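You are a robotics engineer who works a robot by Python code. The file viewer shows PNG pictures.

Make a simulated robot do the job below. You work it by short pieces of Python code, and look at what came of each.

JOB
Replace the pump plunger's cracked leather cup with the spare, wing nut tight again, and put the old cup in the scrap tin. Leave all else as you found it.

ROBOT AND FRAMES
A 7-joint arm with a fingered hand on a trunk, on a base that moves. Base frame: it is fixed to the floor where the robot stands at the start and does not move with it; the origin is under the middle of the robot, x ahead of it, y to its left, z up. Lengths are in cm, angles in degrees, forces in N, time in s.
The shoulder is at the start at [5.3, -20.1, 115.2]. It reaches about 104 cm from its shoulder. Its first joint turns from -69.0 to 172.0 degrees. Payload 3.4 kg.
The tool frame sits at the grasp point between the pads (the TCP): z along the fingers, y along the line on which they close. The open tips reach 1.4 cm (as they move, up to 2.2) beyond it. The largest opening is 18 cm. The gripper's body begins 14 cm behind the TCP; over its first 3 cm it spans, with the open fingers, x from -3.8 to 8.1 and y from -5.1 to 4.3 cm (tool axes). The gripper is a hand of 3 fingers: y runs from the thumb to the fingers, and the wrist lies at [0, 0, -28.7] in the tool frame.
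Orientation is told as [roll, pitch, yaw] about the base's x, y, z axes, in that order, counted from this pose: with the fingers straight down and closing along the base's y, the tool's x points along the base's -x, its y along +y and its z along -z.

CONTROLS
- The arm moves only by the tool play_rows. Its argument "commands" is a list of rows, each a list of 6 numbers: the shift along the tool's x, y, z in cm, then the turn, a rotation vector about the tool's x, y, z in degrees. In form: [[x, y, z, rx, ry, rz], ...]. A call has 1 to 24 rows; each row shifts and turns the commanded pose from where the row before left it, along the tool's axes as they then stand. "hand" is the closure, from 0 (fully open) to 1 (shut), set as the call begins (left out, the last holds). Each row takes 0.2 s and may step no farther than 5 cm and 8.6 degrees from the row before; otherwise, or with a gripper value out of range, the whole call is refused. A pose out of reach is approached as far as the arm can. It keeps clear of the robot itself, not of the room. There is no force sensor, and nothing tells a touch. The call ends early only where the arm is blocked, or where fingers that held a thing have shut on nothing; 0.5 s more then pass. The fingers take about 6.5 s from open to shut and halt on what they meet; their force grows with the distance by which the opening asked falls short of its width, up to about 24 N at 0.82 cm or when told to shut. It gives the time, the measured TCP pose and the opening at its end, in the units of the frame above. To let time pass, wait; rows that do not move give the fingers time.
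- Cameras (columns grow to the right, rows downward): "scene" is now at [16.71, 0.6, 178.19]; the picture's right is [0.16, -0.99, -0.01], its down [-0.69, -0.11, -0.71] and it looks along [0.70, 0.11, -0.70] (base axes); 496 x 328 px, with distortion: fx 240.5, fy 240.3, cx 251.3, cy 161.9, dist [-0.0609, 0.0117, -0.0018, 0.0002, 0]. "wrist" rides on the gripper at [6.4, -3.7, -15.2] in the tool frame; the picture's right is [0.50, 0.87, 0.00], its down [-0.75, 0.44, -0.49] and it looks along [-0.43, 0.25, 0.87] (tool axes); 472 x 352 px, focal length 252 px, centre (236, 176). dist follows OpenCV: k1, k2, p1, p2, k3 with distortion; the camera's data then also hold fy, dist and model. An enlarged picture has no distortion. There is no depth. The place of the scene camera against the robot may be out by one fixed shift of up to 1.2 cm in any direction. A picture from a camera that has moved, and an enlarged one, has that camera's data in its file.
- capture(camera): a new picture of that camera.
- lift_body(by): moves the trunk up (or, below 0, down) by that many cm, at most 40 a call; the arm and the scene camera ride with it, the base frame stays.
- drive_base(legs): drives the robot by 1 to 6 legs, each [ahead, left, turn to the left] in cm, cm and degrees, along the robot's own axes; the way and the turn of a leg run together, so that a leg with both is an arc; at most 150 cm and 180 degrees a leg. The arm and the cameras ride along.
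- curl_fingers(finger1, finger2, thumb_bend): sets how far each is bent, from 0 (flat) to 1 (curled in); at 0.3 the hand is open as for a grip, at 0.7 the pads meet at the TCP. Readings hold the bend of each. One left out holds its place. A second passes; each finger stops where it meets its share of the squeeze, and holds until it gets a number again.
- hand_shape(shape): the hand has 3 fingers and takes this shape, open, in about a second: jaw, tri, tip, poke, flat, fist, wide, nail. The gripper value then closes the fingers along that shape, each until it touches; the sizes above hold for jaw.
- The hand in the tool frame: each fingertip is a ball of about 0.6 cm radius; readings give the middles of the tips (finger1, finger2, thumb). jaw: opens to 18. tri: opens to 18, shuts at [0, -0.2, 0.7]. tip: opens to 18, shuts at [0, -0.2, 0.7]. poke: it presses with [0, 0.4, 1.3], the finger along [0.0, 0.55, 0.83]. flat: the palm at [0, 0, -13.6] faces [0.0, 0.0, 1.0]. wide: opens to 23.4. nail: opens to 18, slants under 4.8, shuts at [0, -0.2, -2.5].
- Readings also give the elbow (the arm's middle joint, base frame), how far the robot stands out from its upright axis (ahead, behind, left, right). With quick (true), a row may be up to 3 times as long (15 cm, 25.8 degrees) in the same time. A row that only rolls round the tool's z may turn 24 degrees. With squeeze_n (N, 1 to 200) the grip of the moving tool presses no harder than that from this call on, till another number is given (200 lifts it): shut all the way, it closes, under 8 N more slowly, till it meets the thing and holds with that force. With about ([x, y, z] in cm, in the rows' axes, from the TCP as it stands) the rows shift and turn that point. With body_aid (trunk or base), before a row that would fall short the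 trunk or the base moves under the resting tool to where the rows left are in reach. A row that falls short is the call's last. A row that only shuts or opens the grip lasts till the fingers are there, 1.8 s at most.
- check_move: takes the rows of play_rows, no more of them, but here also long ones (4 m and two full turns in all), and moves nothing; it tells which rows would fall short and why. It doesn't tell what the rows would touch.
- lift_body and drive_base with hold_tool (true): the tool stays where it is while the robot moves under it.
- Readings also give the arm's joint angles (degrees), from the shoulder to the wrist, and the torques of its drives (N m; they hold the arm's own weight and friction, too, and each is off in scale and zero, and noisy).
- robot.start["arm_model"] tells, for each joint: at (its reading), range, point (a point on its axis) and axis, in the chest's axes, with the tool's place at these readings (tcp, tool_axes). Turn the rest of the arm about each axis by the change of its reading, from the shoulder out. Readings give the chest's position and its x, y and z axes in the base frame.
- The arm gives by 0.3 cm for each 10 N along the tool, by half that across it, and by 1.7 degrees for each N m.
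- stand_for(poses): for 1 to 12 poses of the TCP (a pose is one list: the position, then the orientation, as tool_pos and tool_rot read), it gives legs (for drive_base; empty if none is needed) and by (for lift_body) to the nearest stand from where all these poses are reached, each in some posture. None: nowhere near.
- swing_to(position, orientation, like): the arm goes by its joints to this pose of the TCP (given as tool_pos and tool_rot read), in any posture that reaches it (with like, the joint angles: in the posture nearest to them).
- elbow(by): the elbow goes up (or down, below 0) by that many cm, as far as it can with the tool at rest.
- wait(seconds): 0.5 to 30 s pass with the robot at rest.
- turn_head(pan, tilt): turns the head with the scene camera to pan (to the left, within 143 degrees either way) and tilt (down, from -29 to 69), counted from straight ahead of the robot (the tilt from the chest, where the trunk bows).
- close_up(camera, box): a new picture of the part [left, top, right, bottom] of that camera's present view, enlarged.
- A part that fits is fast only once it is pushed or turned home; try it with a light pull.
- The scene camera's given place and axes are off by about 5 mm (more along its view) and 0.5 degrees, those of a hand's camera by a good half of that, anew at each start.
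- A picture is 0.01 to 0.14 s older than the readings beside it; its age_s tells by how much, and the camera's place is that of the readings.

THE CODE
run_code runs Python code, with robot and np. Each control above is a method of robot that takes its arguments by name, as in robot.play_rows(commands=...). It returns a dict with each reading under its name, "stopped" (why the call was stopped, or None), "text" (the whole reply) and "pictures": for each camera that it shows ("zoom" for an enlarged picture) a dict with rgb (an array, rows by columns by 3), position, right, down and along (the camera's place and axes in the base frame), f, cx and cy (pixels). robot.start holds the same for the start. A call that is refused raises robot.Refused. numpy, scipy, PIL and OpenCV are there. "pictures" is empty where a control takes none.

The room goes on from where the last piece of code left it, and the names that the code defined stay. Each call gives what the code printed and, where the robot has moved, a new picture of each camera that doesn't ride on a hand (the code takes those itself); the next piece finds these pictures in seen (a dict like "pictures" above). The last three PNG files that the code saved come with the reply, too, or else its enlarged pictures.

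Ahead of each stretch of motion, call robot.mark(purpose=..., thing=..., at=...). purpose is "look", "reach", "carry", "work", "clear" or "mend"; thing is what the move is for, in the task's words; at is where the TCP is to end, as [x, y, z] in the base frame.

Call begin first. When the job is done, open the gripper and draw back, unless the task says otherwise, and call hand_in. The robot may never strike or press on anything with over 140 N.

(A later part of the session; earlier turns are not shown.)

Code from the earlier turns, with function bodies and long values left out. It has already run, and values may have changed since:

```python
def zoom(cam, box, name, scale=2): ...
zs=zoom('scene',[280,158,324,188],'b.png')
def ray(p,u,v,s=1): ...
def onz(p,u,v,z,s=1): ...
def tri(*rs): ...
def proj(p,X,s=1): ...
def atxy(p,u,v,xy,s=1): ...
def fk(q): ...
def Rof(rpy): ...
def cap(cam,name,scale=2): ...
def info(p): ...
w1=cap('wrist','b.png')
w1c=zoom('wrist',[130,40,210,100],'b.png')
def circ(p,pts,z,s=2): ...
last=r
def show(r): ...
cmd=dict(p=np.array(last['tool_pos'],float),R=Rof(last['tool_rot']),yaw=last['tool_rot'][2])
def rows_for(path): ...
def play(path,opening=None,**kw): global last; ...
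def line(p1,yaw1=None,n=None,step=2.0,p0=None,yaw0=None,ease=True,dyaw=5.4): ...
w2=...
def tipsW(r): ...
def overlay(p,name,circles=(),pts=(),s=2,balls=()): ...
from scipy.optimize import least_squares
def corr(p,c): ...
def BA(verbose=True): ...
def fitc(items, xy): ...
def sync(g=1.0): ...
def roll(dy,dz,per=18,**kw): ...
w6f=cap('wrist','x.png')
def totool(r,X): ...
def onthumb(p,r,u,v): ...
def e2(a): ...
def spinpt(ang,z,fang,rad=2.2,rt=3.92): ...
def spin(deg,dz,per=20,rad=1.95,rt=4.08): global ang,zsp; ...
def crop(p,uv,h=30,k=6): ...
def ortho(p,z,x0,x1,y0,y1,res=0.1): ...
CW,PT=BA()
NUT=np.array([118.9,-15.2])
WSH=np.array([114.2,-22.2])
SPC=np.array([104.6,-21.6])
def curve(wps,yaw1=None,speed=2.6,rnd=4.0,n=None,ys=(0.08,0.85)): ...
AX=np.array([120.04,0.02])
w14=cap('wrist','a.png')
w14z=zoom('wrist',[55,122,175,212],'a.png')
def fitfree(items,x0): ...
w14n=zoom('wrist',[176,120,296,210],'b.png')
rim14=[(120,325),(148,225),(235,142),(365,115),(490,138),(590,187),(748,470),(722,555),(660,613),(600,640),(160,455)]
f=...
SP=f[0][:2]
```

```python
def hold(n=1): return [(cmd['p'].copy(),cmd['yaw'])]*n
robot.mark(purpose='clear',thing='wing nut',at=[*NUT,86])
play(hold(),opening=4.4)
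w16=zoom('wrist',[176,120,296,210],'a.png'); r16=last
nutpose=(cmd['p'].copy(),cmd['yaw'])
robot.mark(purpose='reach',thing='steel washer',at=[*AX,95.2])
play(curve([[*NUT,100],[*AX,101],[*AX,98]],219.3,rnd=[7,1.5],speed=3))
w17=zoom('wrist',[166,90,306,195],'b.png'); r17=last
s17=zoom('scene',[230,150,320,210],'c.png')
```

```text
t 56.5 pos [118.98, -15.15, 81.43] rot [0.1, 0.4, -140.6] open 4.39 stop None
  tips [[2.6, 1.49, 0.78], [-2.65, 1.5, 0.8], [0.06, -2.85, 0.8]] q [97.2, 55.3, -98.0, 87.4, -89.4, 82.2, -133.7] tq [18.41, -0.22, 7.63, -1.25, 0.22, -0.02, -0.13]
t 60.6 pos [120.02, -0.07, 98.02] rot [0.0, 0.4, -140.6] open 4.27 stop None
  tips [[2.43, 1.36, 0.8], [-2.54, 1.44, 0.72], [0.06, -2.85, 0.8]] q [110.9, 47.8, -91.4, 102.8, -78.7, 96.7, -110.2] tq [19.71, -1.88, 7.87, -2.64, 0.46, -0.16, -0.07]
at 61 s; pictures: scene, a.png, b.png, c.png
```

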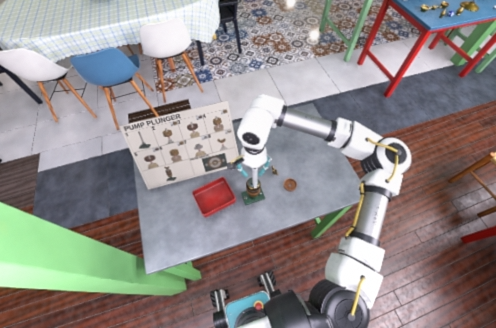

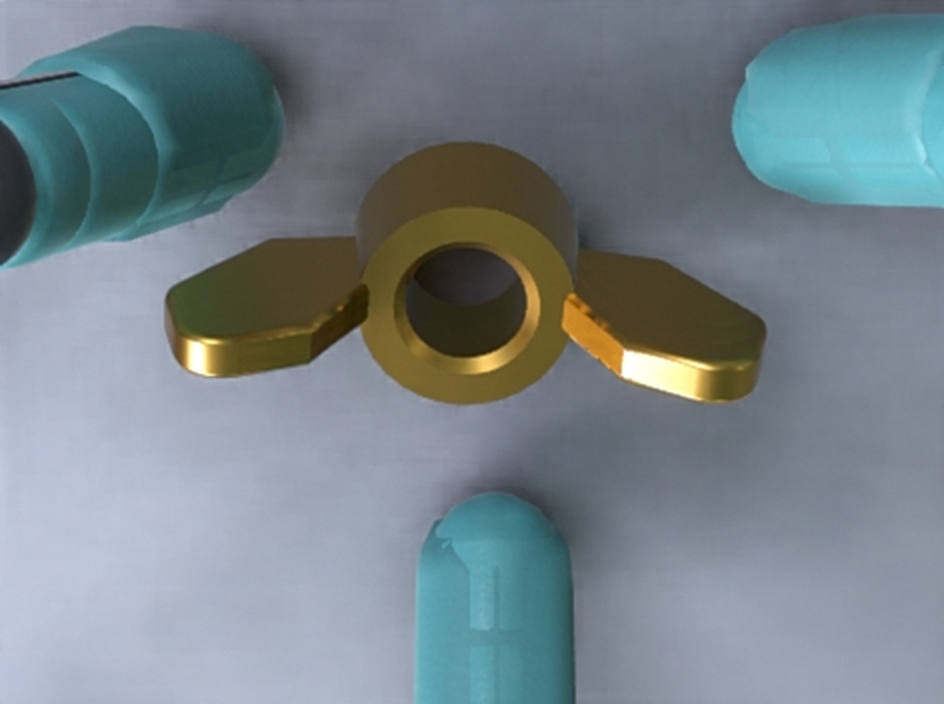

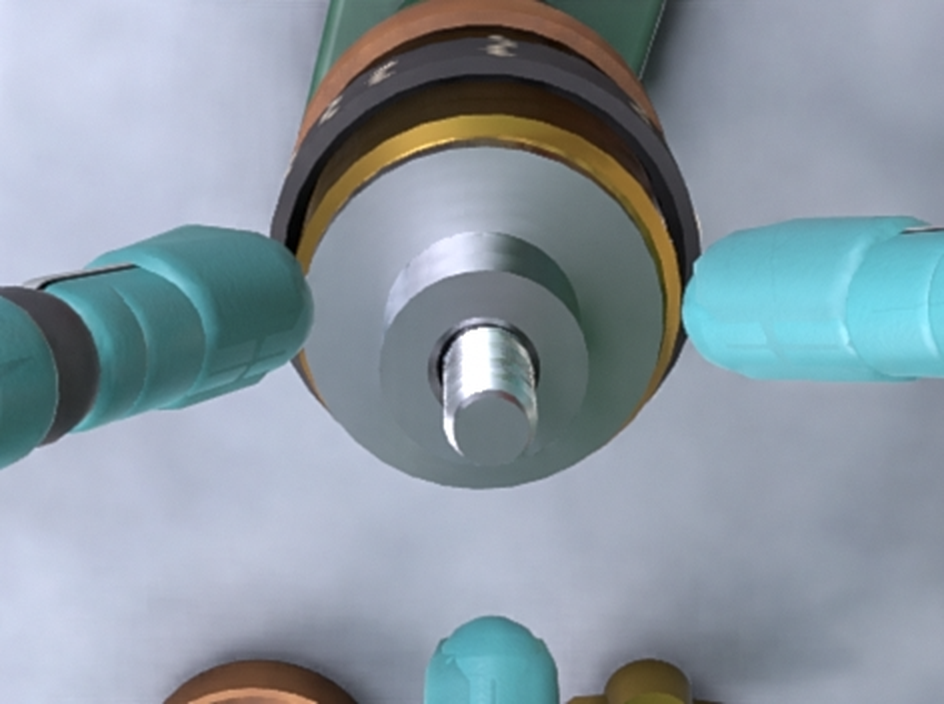

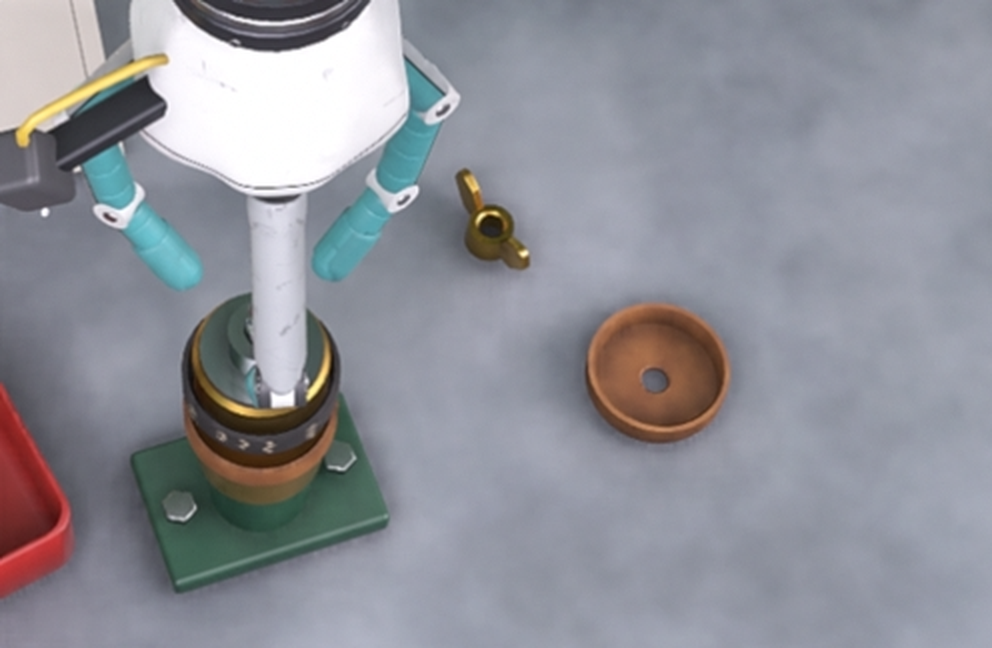

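```python
print('rod',onz(corr(w17,CW),492,428,96.86,2))
xy=onz(corr(w17,CW),492,428,96.86,2)[:2]
print('collar top',fitc([(w17,[(379,365),(483,270),(589,362),(410,297),(555,295)])],xy))
print('collar bot',fitc([(w17,[(482,231),(420,252),(545,253),(386,310),(579,310)])],xy))
print('flange',fitc([(w17,[(485,489),(485,147),(665,310),(360,195),(370,452),(600,455)])],xy))
print('spacer edge',fitc([(w17,[(487,113),(681,295),(350,168),(620,166)])],xy))
print('cup rim',fitc([(w17,[(487,56),(271,235),(701,240),(340,110),(630,108)])],xy))
for z in (81.3,81.45,81.6): print('nut',z,circ(corr(w16,CW),[(361,302),(572,307),(467,207),(466,405)],z))
```

```text
rod [119.964  -0.115  96.86 ]
collar top (array([95.223,  2.449]), np.float64(0.060928676755642286))
collar bot (array([93.762,  2.411]), np.float64(0.061448005774420666))
flange (array([93.852,  4.483]), np.float64(0.04370357282879711))
spacer edge (array([93.201,  4.928]), np.float64(0.01937913213748166))
cup rim (array([91.991,  5.771]), np.float64(0.009826841709676959))
nut 81.3 (array([118.685, -15.144]), np.float64(1.88), 0.017)
nut 81.45 (array([118.709, -15.076]), np.float64(1.862), 0.016)
nut 81.6 (array([118.733, -15.009]), np.float64(1.844), 0.016)
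at 61 s; pictures: none, as the robot has not moved
```

```python
AX=np.array([120.0,0.0])
cmd['R']=Rof([0.0,0.25,-140.65])
play(line([*AX,95.35],n=6),opening=3.4)
play(hold(),opening=0,squeeze_n=10)
w18=zoom('wrist',[166,115,306,220],'a.png'); r18=last
```

```text
t 62.1 pos [120.04, -0.04, 95.59] rot [0.0, -0.1, -140.7] open 3.38 stop None
  tips [[2.0, 1.09, 0.61], [-1.99, 1.09, 0.69], [-0.01, -2.29, 0.66]] q [108.6, 48.0, -92.2, 103.7, -80.8, 94.9, -109.9] tq [19.97, -2.28, 9.27, -2.37, 0.42, -0.22, 0.07]
t 63.6 pos [120.09, 0.05, 95.37] rot [0.0, -0.1, -140.8] open 2.2 stop None
  tips [[1.21, 0.69, 0.68], [-1.32, 0.83, 0.65], [0.04, -1.58, 0.61]] q [108.6, 48.0, -92.2, 103.7, -80.8, 94.8, -109.8] tq [20.39, -1.17, 8.59, -1.25, 0.77, 0.19, -0.05]
at 64 s; pictures: scene, a.png
```

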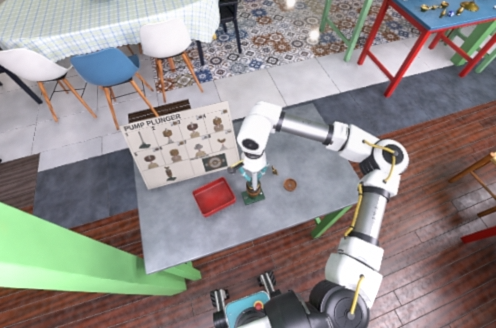

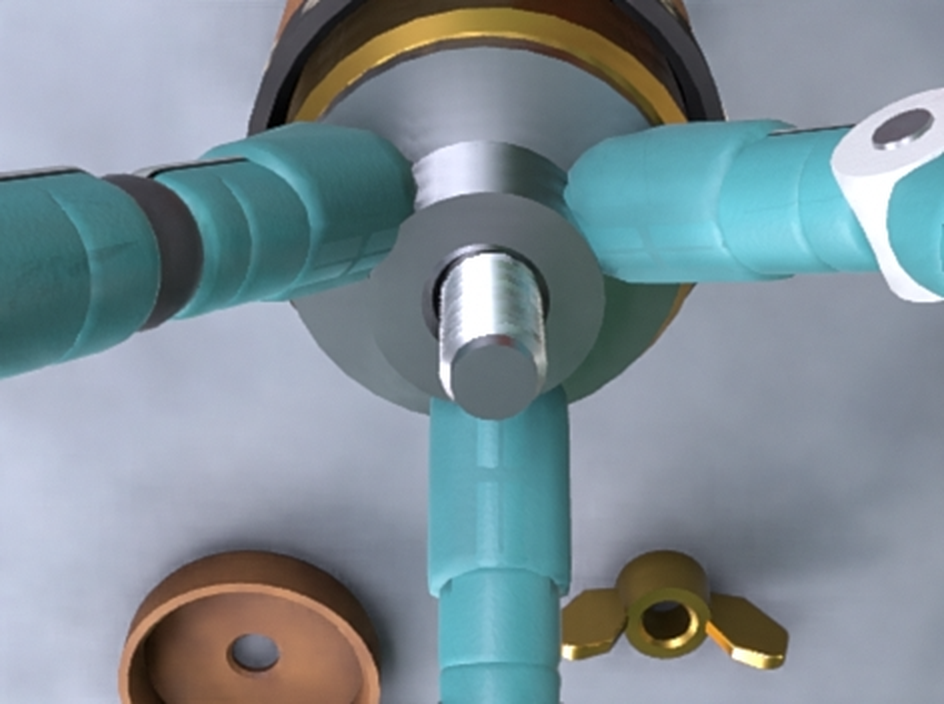

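```python
robot.mark(purpose='carry',thing='steel washer',at=[*WSH,81.85])
play(line([*AX,99.9],n=8))
w19=zoom('wrist',[166,90,306,195],'a.png'); r19=last
```

```text
t 65.8 pos [120.01, -0.11, 99.94] rot [0.0, -0.1, -140.7] open 2.18 stop None
  tips [[1.21, 0.69, 0.68], [-1.26, 0.62, 0.75], [0.04, -1.58, 0.61]] q [113.0, 47.2, -91.5, 101.6, -77.0, 98.3, -110.5] tq [21.31, -2.65, 10.16, -2.18, 0.68, -0.08, -0.06]
at 66 s; pictures: scene, a.png
```

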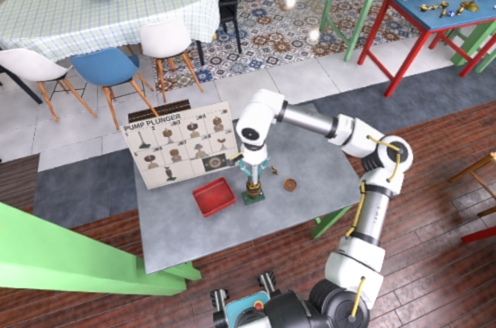

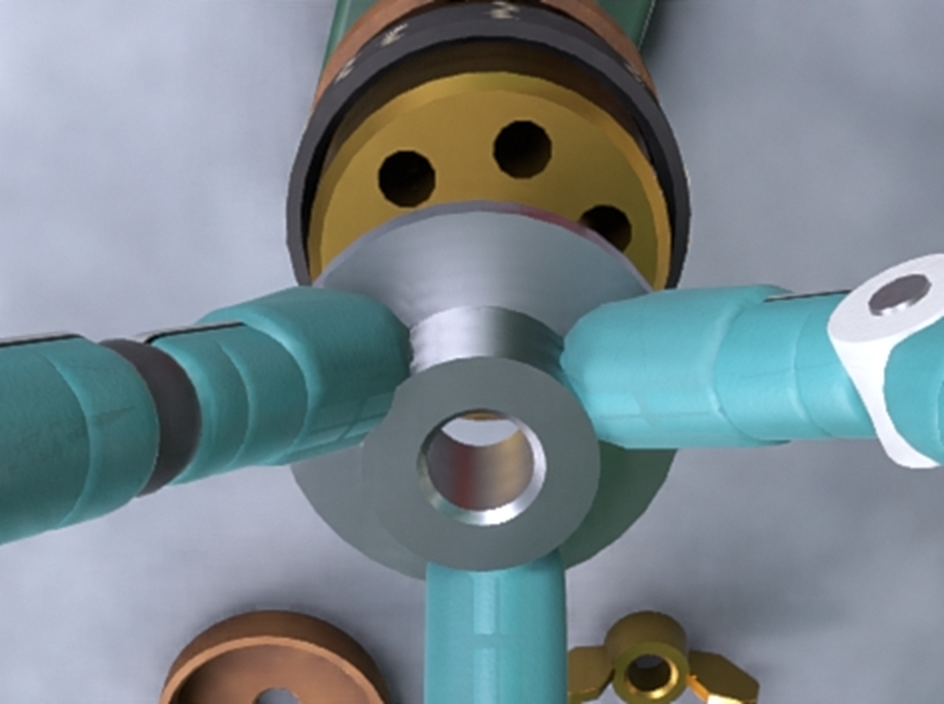

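```python
path=curve([[*WSH,99.9],[*WSH,81.8]],rnd=[9],speed=2.8)
print(robot.check_move(commands=rows_for(path))['text'])
play(path)
w20=zoom('wrist',[166,115,306,220],'a.png'); r20=last
```

```text
every row is in reach
fingertips at the last pose, as now bent (base frame): [[115.5, -22.1, 81.2], [113.7, -23.6, 81.2], [113.2, -21.1, 81.3]]
t 70.5 pos [114.1, -22.33, 81.94] rot [0.1, 0.0, -140.6] open 2.22 stop None
  tips [[1.21, 0.69, 0.68], [-1.17, 0.69, 0.62], [-0.03, -1.74, 0.59]] q [97.4, 61.5, -97.7, 82.4, -89.1, 83.1, -144.9] tq [19.22, -1.49, 9.85, -1.7, 0.53, -0.22, 0.01]
at 71 s; pictures: scene, a.png
```

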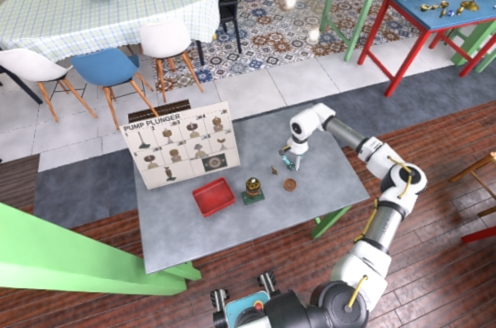

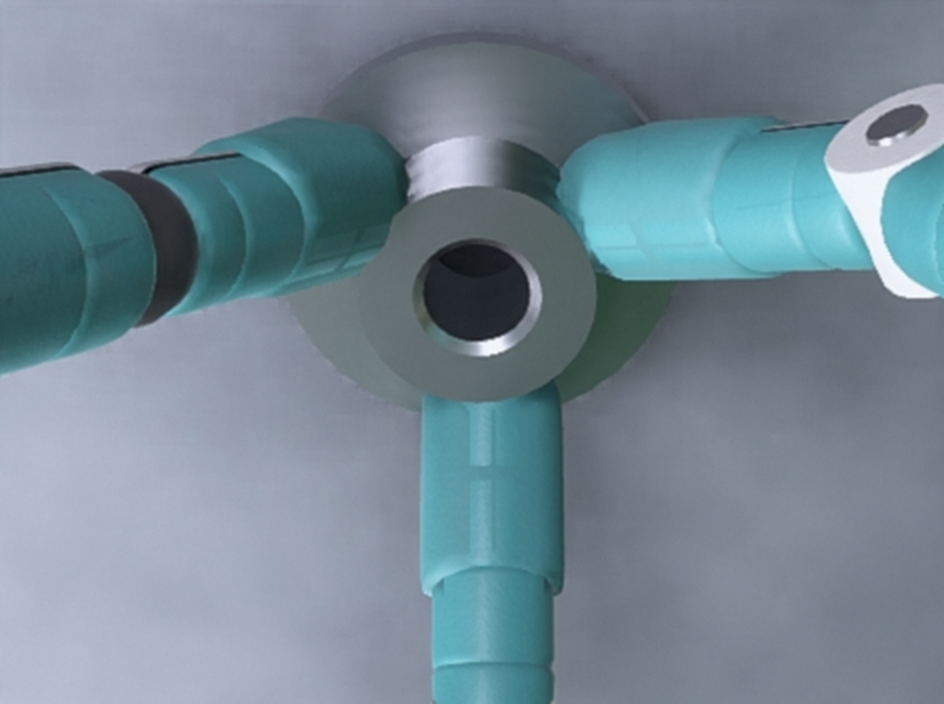

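```python
robot.mark(purpose='clear',thing='steel washer',at=[*WSH,86])
play(hold(),opening=3.6)
w21=zoom('wrist',[166,115,306,220],'a.png'); r21=last
robot.mark(purpose='reach',thing='top brass spacer',at=[*AX,93.45])
play(curve([[*WSH,100],[*AX,101],[*AX,93.4]],rnd=[8,2.5],speed=3),opening=6.6)
w22=zoom('wrist',[156,100,316,220],'b.png'); r22=last
s22=zoom('scene',[228,165,282,201],'c.png')
```

```text
t 71.8 pos [114.14, -22.28, 81.96] rot [0.1, 0.0, -140.6] open 3.75 stop None
  tips [[2.24, 1.23, 0.71], [-2.11, 1.3, 0.67], [0.05, -2.37, 0.73]] q [97.4, 61.4, -97.7, 82.3, -89.1, 83.1, -144.9] tq [20.44, -0.55, 9.86, -0.81, 0.57, -0.01, 0.07]
t 76.8 pos [119.98, -0.07, 93.44] rot [0.1, 0.0, -140.6] open 6.73 stop None
  tips [[3.38, 1.95, 0.7], [-3.44, 1.84, 0.72], [0.09, -3.88, 0.71]] q [106.8, 48.3, -93.1, 104.4, -82.6, 92.9, -109.6] tq [20.6, -0.43, 9.31, -1.66, 0.54, -0.24, 0.04]
at 77 s; pictures: scene, a.png, b.png, c.png
```

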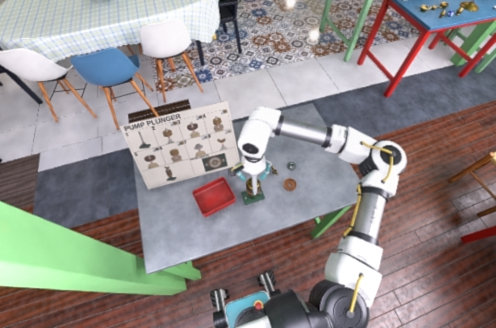

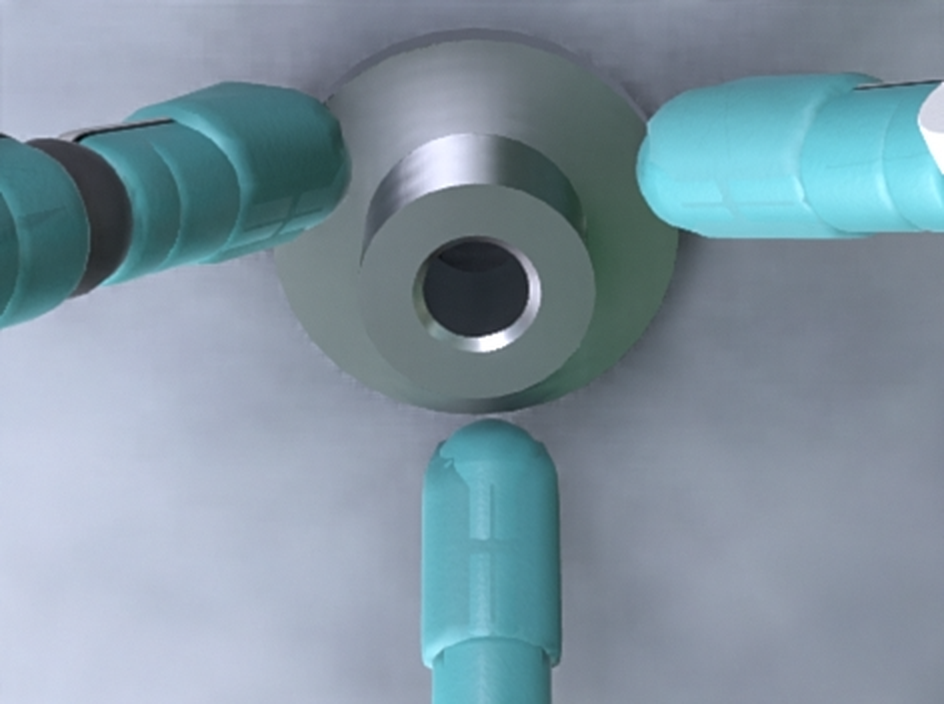

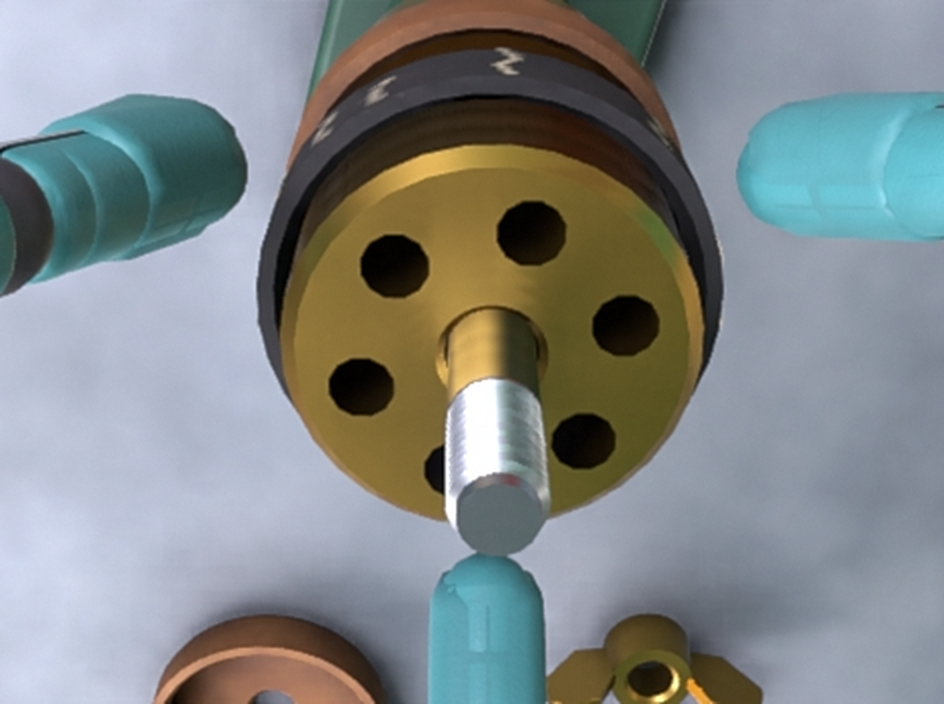

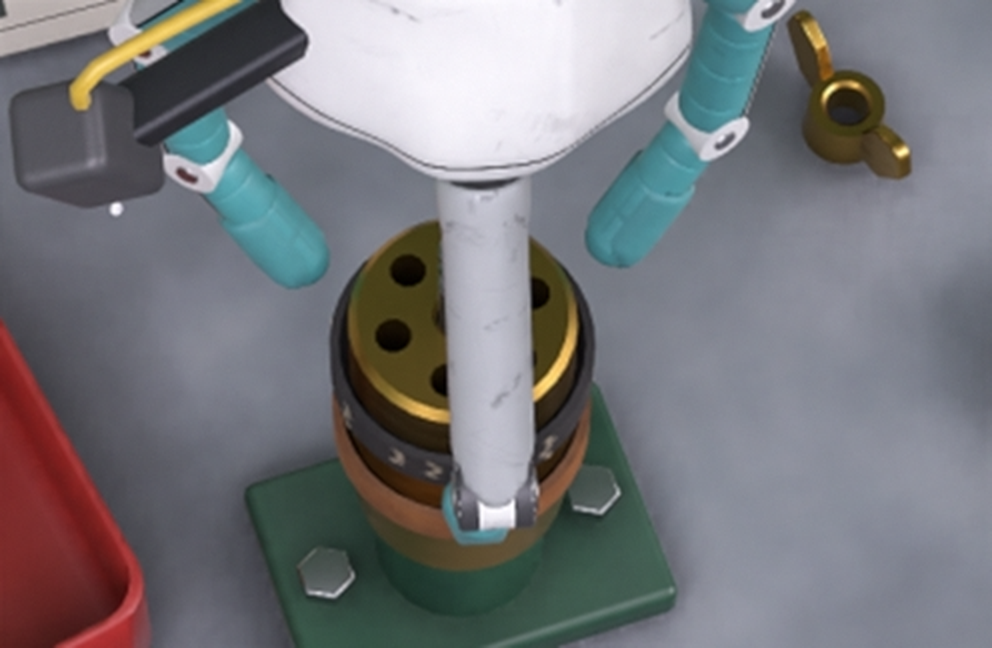

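```python
print('rod',onz(corr(w22,CW),500,519,96.86,2))
play(hold(),opening=0,squeeze_n=15)
w23=zoom('wrist',[156,100,316,220],'a.png'); r23=last
if 4.2<last['opening']<5.1:
    robot.mark(purpose='carry',thing='top brass spacer',at=[*SPC,82.6])
    play(line([*AX,100.8],n=13))
    w24=zoom('wrist',[156,70,316,190],'b.png'); r24=last
    w24b=zoom('wrist',[156,100,316,220],'x.png')
    s24=zoom('scene',[228,165,282,201],'c.png')
    import os; os.remove('x.png')
```

```text
rod [119.881  -0.135  96.86 ]
t 78.4 pos [120.0, -0.06, 93.49] rot [0.2, 0.1, -140.6] open 4.56 stop None
  tips [[2.45, 1.4, 0.73], [-2.47, 1.48, 0.73], [-0.01, -2.84, 0.55]] q [106.8, 48.4, -93.0, 104.5, -82.6, 92.9, -109.6] tq [19.43, -0.72, 8.14, -1.35, 0.68, 0.03, 0.07]
t 81.4 pos [120.1, -0.0, 100.75] rot [0.0, 0.0, -140.6] open 4.56 stop None
  tips [[2.45, 1.4, 0.73], [-2.47, 1.48, 0.73], [-0.02, -2.62, 0.62]] q [113.1, 47.0, -90.5, 101.3, -76.8, 99.3, -110.4] tq [22.13, -1.91, 10.89, -2.86, 0.9, 0.0, -0.05]
at 81 s; pictures: scene, a.png, b.png, c.png
```

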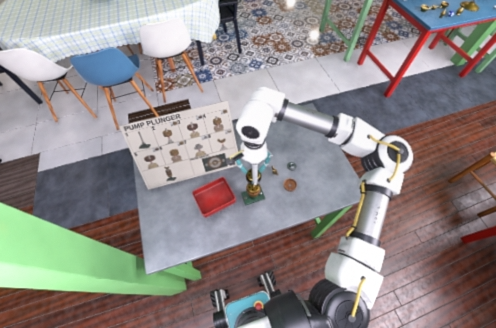

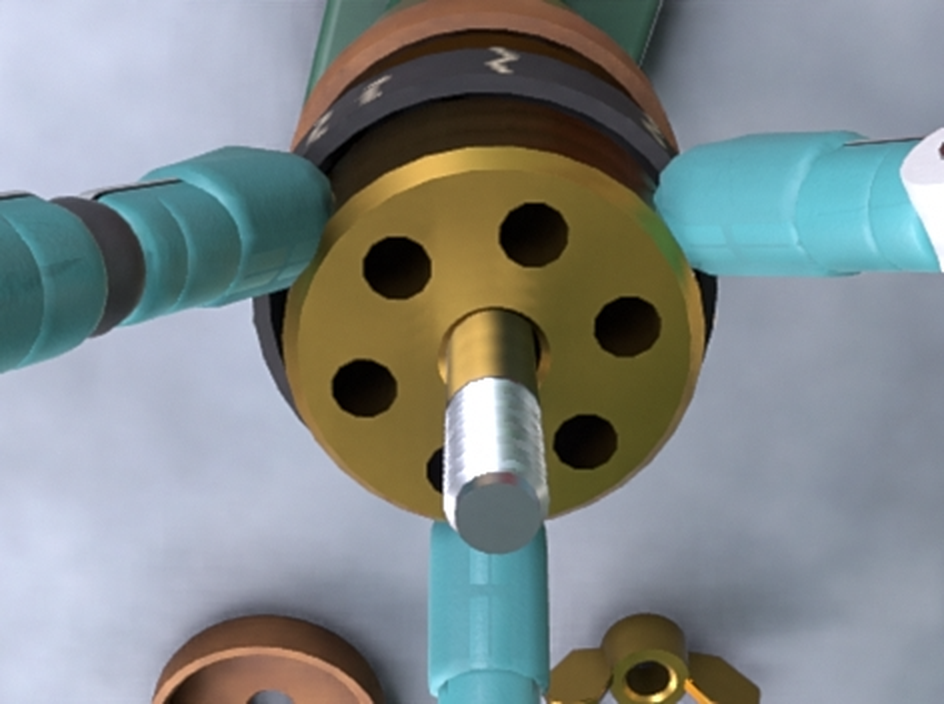

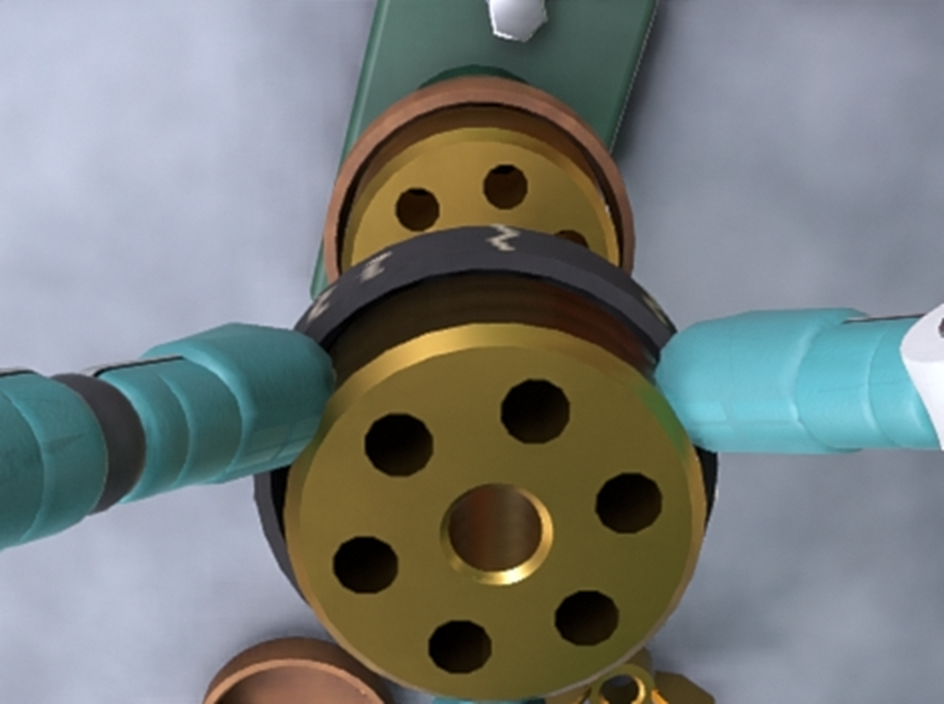

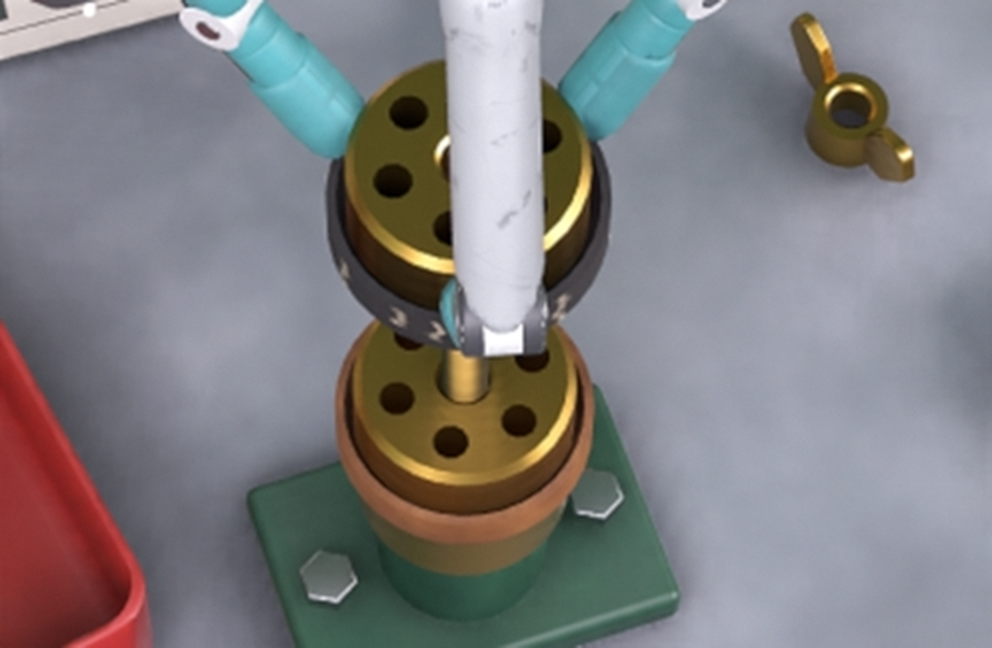

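```python
za=zoom('wrist',[250,112,310,157],'a.png'); zb=zoom('wrist',[175,115,235,160],'b.png'); zc=zoom('scene',[238,165,272,188],'c.png')
```

```text
at 81 s; pictures: a.png, b.png, c.png
```

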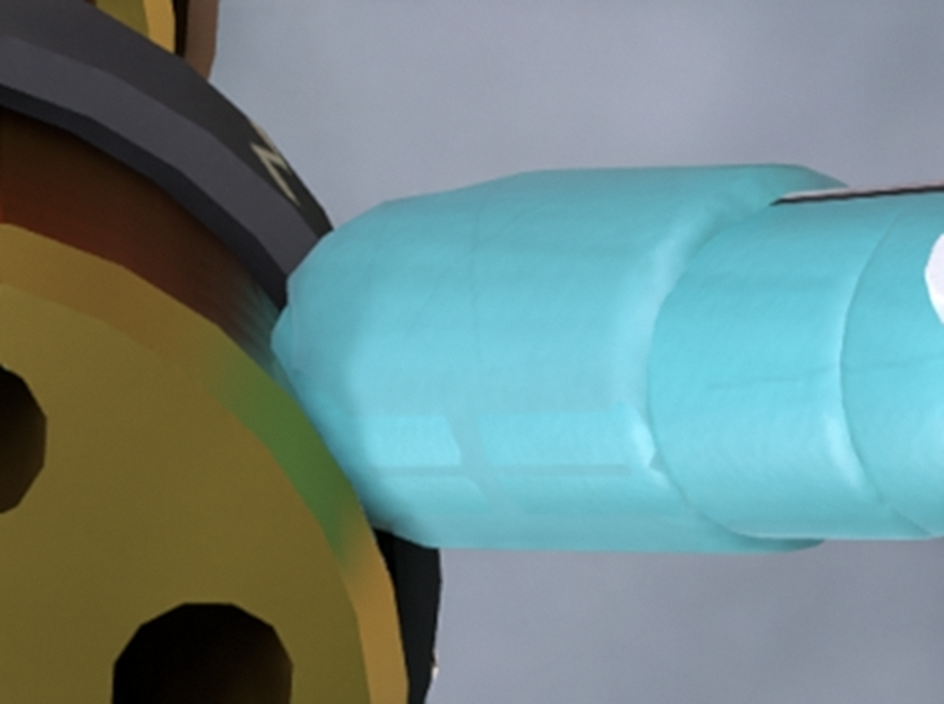

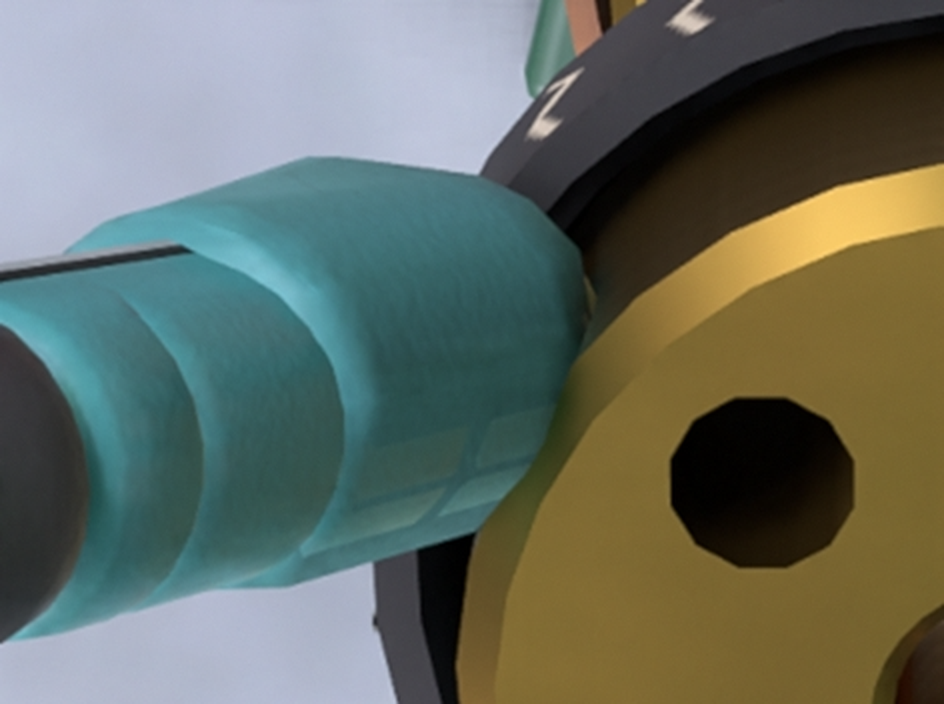

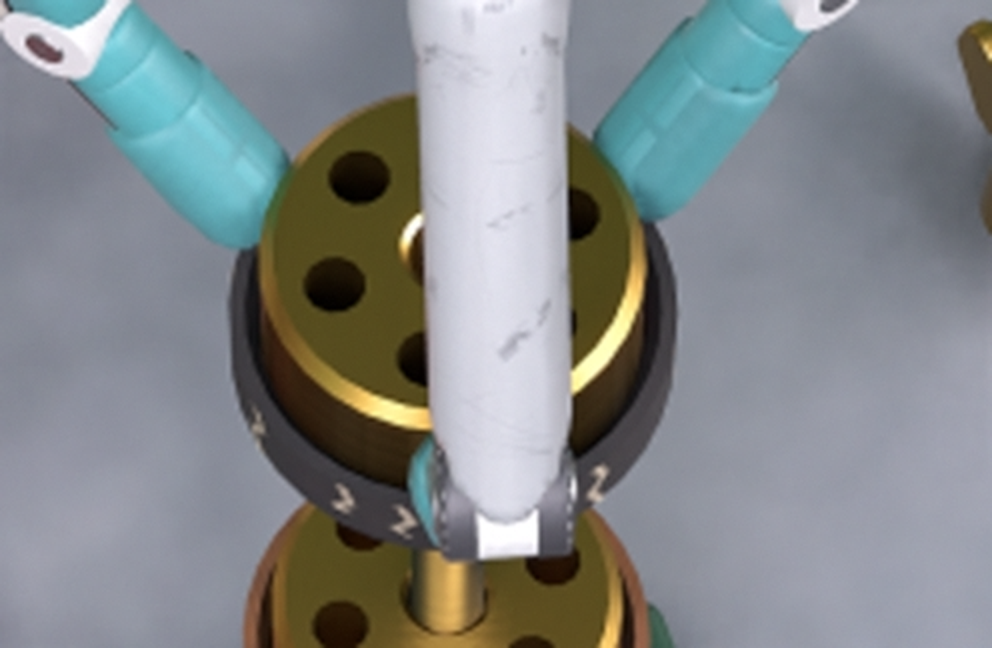

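```python
print('mid spacer edge',fitc([(w24,[(342,260),(480,127),(619,255),(383,166),(578,165)])],np.array([119.95,-0.08])))
print('holes top',[onz(corr(w22,CW),*uv,93.48,2) for uv in [(394,266),(531,233)]])
for z in (90.2,90.5,90.8): print(z,[onz(corr(w24,CW),*uv,z,2) for uv in [(417,209),(505,187)]])
# tin rim corners
for a,b in [((w2,(580,177)),(w6f,(345,215))),((w2,(820,133)),(w6f,(103,259)))]:
    print(tri(ray(corr(a[0],CW),*a[1],2),ray(corr(b[0],CW),*b[1],2)))
for z in (83,83.5):
    C=np.array([onz(corr(w1,CW),*uv,z,2) for uv in [(610,310),(758,358),(690,454),(552,413)]]);print(C,C.mean(0),np.linalg.norm(C-np.roll(C,1,0),axis=1))
cap('wrist','a.png'); st=zoom('scene',[180,165,270,225],'b.png')
```

```text
mid spacer edge (array([90.087,  4.946]), np.float64(0.06238750573862095))
holes top [array([119.255,   1.386,  93.48 ]), array([120.821,   1.217,  93.48 ])]
90.2 [array([119.236,   1.365,  90.2  ]), array([120.8  ,   1.181,  90.2  ])]
90.5 [array([119.27 ,   1.432,  90.5  ]), array([120.816,   1.25 ,  90.5  ])]
90.8 [array([119.305,   1.498,  90.8  ]), array([120.833,   1.318,  90.8  ])]
(array([124.494,   6.593,  81.716]), [0.05, 0.05])
(array([130.871,  19.455,  83.249]), [0.09, 0.09])
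[[124.814   6.432  83.   ]
 [130.939  19.558  83.   ]
 [141.433  14.712  83.   ]
 [134.902   1.286  83.   ]] [133.022  10.497  83.   ] [11.324 14.485 11.559 14.93 ]
[[124.57    6.305  83.5  ]
 [130.615  19.26   83.5  ]
 [140.972  14.477  83.5  ]
 [134.526   1.226  83.5  ]] [132.671  10.317  83.5  ] [11.177 14.297 11.408 14.736]
at 81 s; pictures: a.png, b.png
```

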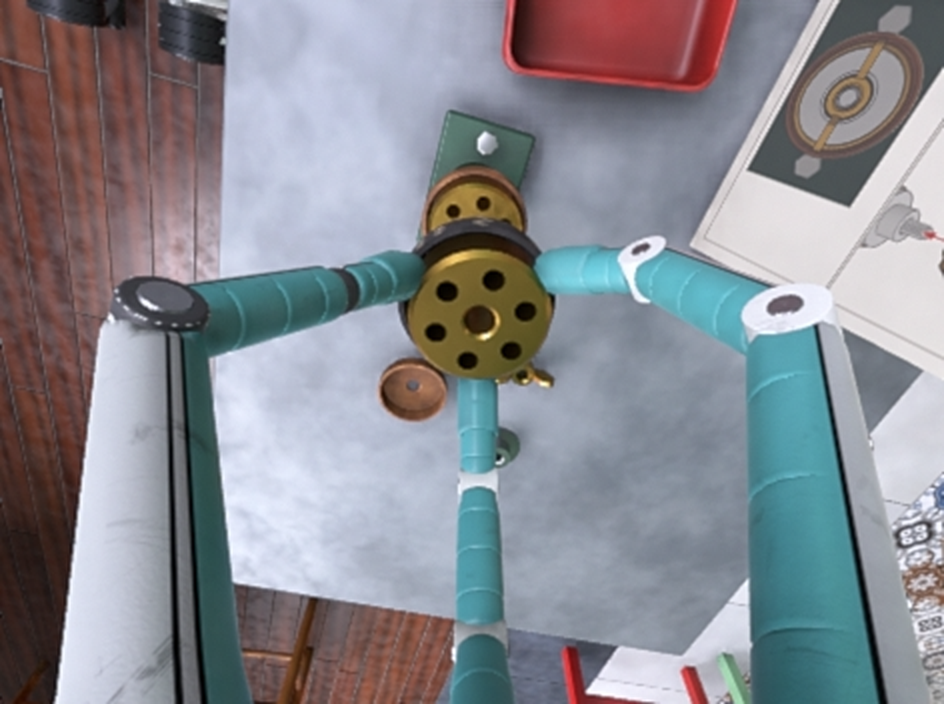

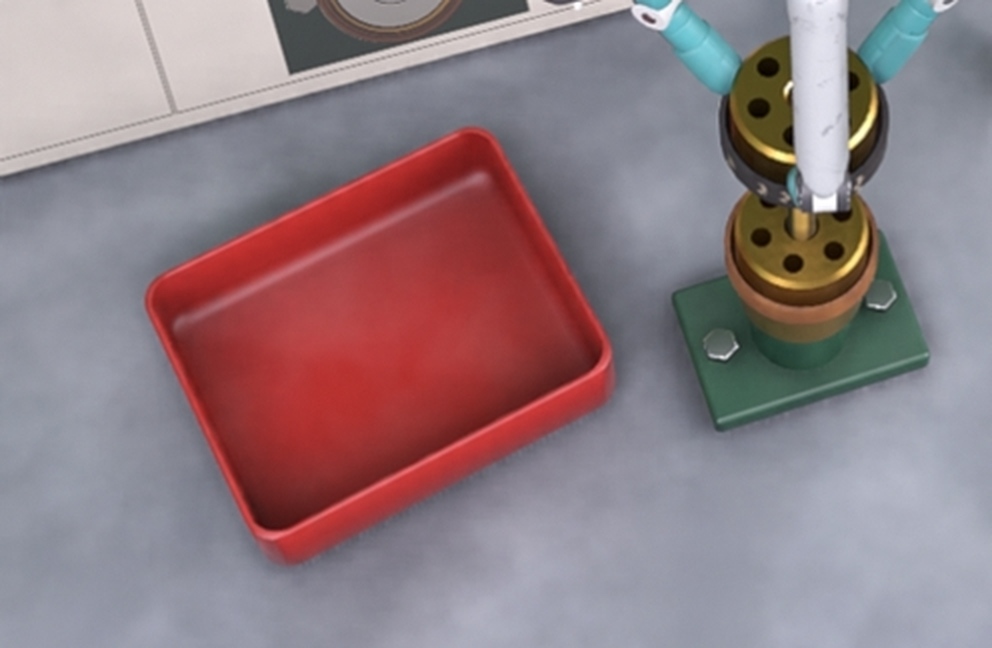

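```python
TIN=np.array([132.5,10.2])
path=curve([[*AX,101.6],[*TIN,100.5],[*TIN,83.4]],rnd=[0.6,7],speed=2.2)
c=robot.check_move(commands=rows_for(path[:24]))['text'];print(c,len(path))
if c.startswith('every'):
    robot.mark(purpose='carry',thing='cracked leather cup',at=[*TIN,83.4])
    play(path)
    w25=zoom('wrist',[156,100,316,220],'a.png'); r25=last
    cap('wrist','b.png'); s25=zoom('scene',[180,165,270,225],'c.png')
```

```text
every row is in reach
fingertips at the last pose, as now bent (base frame): [[135.3, 10.6, 82.8], [131.5, 7.4, 82.8], [130.8, 12.2, 82.9]] 22
t 86.2 pos [132.53, 10.05, 83.57] rot [0.1, 0.0, -140.6] open 4.56 stop None
  tips [[2.45, 1.4, 0.73], [-2.47, 1.48, 0.73], [-0.02, -2.62, 0.62]] q [99.6, 24.8, -98.3, 89.6, -87.5, 83.1, -101.2] tq [25.4, -0.6, 10.87, -1.64, 0.7, -0.05, 0.01]
at 86 s; pictures: scene, a.png, b.png, c.png
```

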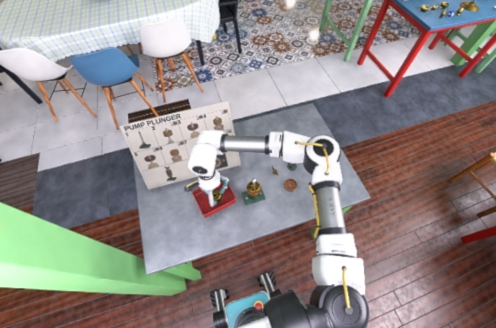

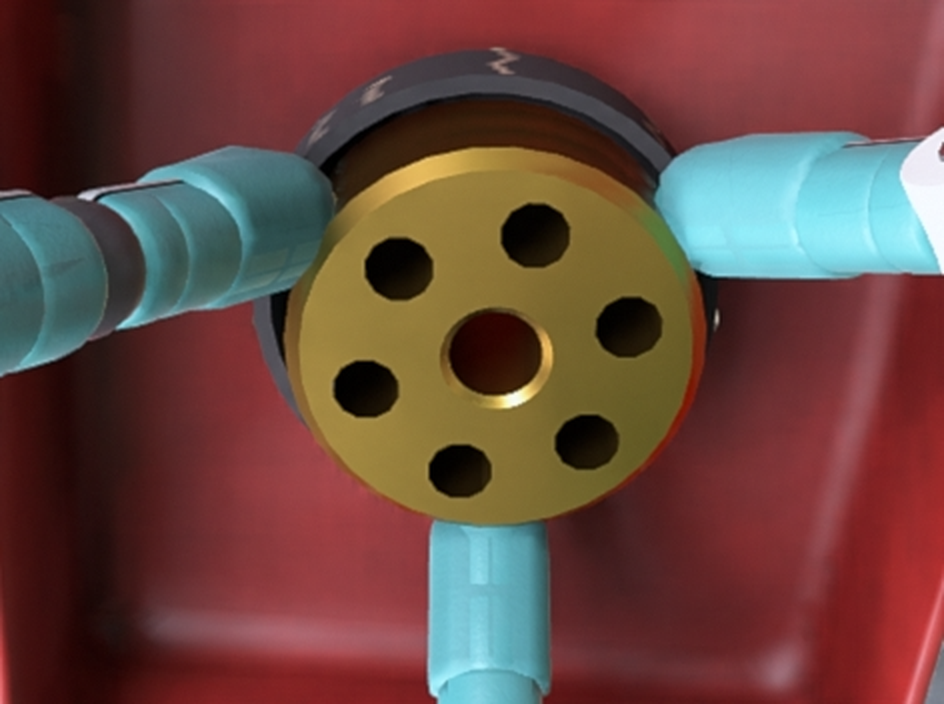

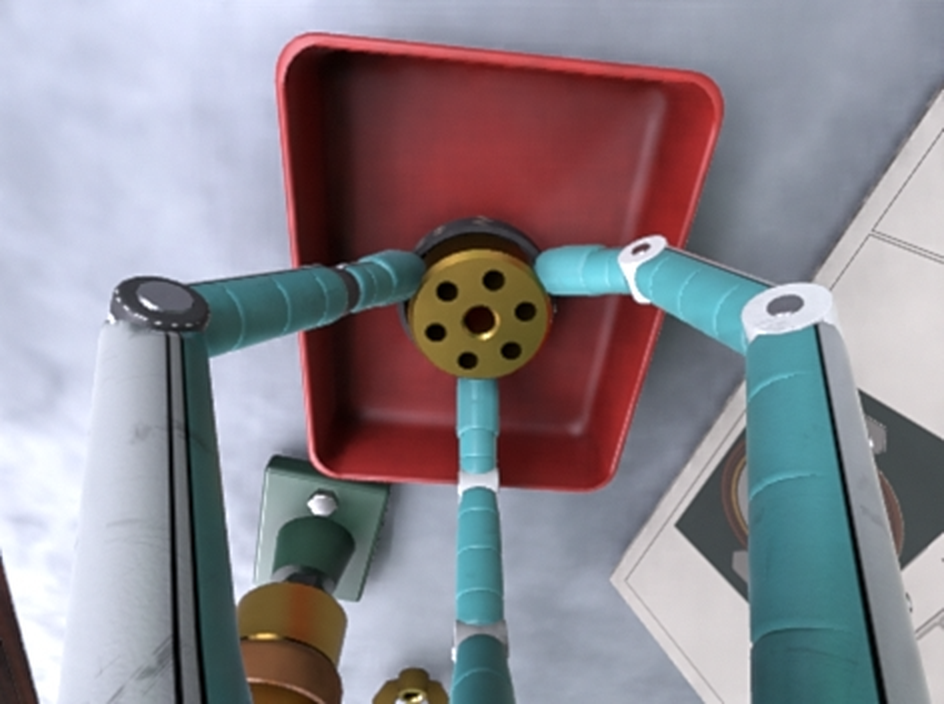

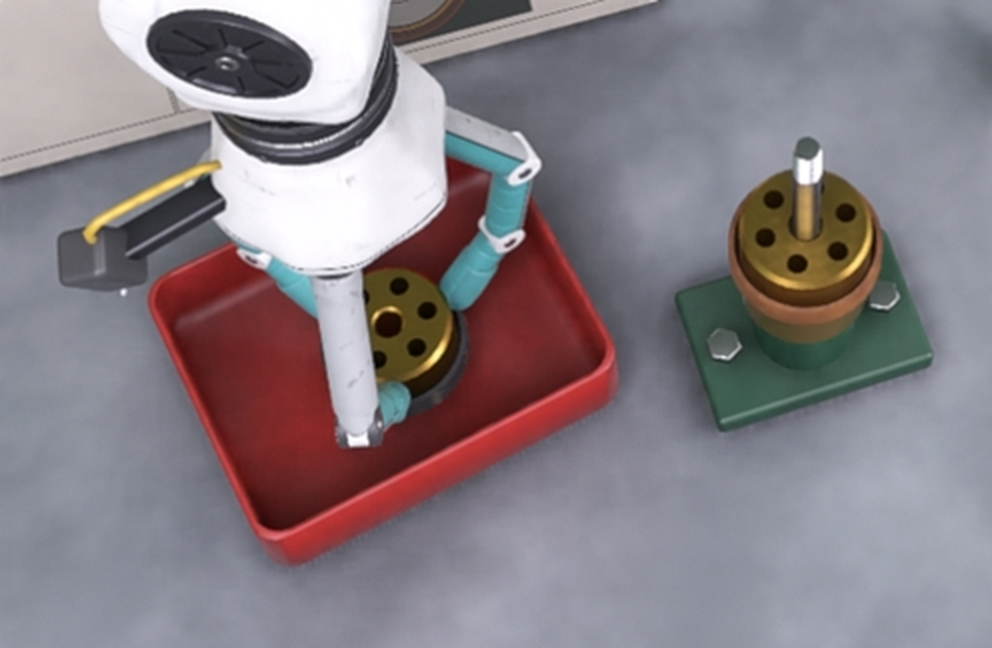

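```python
robot.mark(purpose='reach',thing='top brass spacer',at=[*TIN,83.7])
play(hold(),opening=5.7)
w26=zoom('wrist',[156,100,316,220],'a.png'); r26=last
```

```text
t 87.3 pos [132.55, 10.09, 83.56] rot [0.1, 0.0, -140.6] open 5.89 stop None
  tips [[3.1, 1.84, 0.79], [-3.14, 1.84, 0.66], [0.04, -3.47, 0.73]] q [99.5, 24.7, -98.2, 89.5, -87.6, 83.1, -101.3] tq [24.52, 0.77, 9.42, -1.42, 0.58, -0.16, -0.02]
at 87 s; pictures: scene, a.png
```

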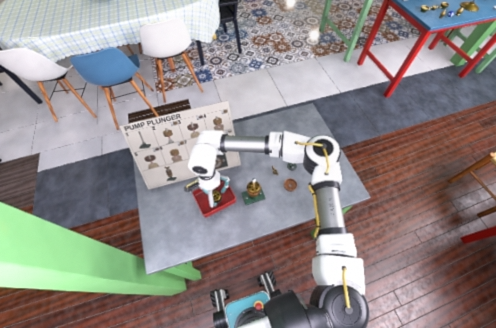

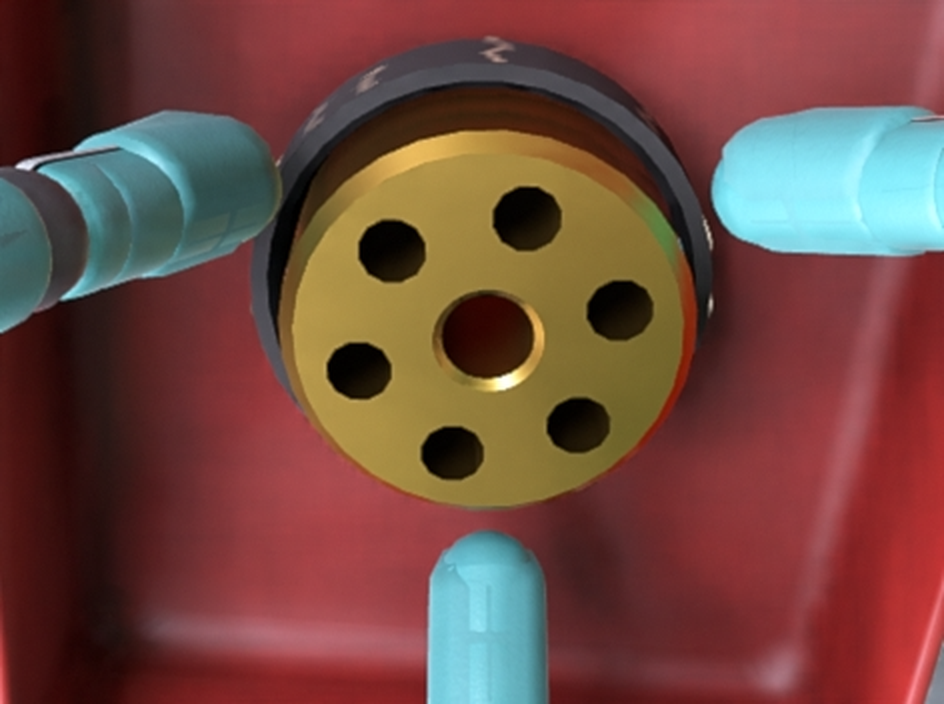

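```python
play(hold(),opening=0,squeeze_n=12)
w27=zoom('wrist',[156,100,316,220],'a.png'); r27=last
robot.mark(purpose='carry',thing='top brass spacer',at=[*TIN,87])
play(line([*TIN,85.6],n=5))
w28=zoom('wrist',[156,85,316,205],'b.png'); r28=last
s28=zoom('scene',[180,165,270,225],'c.png')
```

```text
t 89.0 pos [132.45, 10.17, 83.41] rot [0.1, 0.0, -140.6] open 4.52 stop None
  tips [[2.27, 1.43, 0.73], [-2.32, 1.33, 0.6], [-0.01, -2.78, 0.61]] q [99.5, 24.7, -98.3, 89.5, -87.6, 83.0, -101.2] tq [25.86, -0.14, 10.48, -2.21, 0.72, -0.14, 0.1]
t 90.4 pos [132.41, 10.08, 85.68] rot [0.1, 0.0, -140.6] open 4.49 stop None
  tips [[2.27, 1.43, 0.73], [-2.32, 1.33, 0.6], [-0.01, -2.78, 0.61]] q [101.0, 24.9, -97.2, 89.8, -86.3, 84.8, -101.2] tq [25.89, 0.93, 11.34, -1.12, 0.81, 0.0, 0.03]
at 90 s; pictures: scene, a.png, b.png, c.png
```

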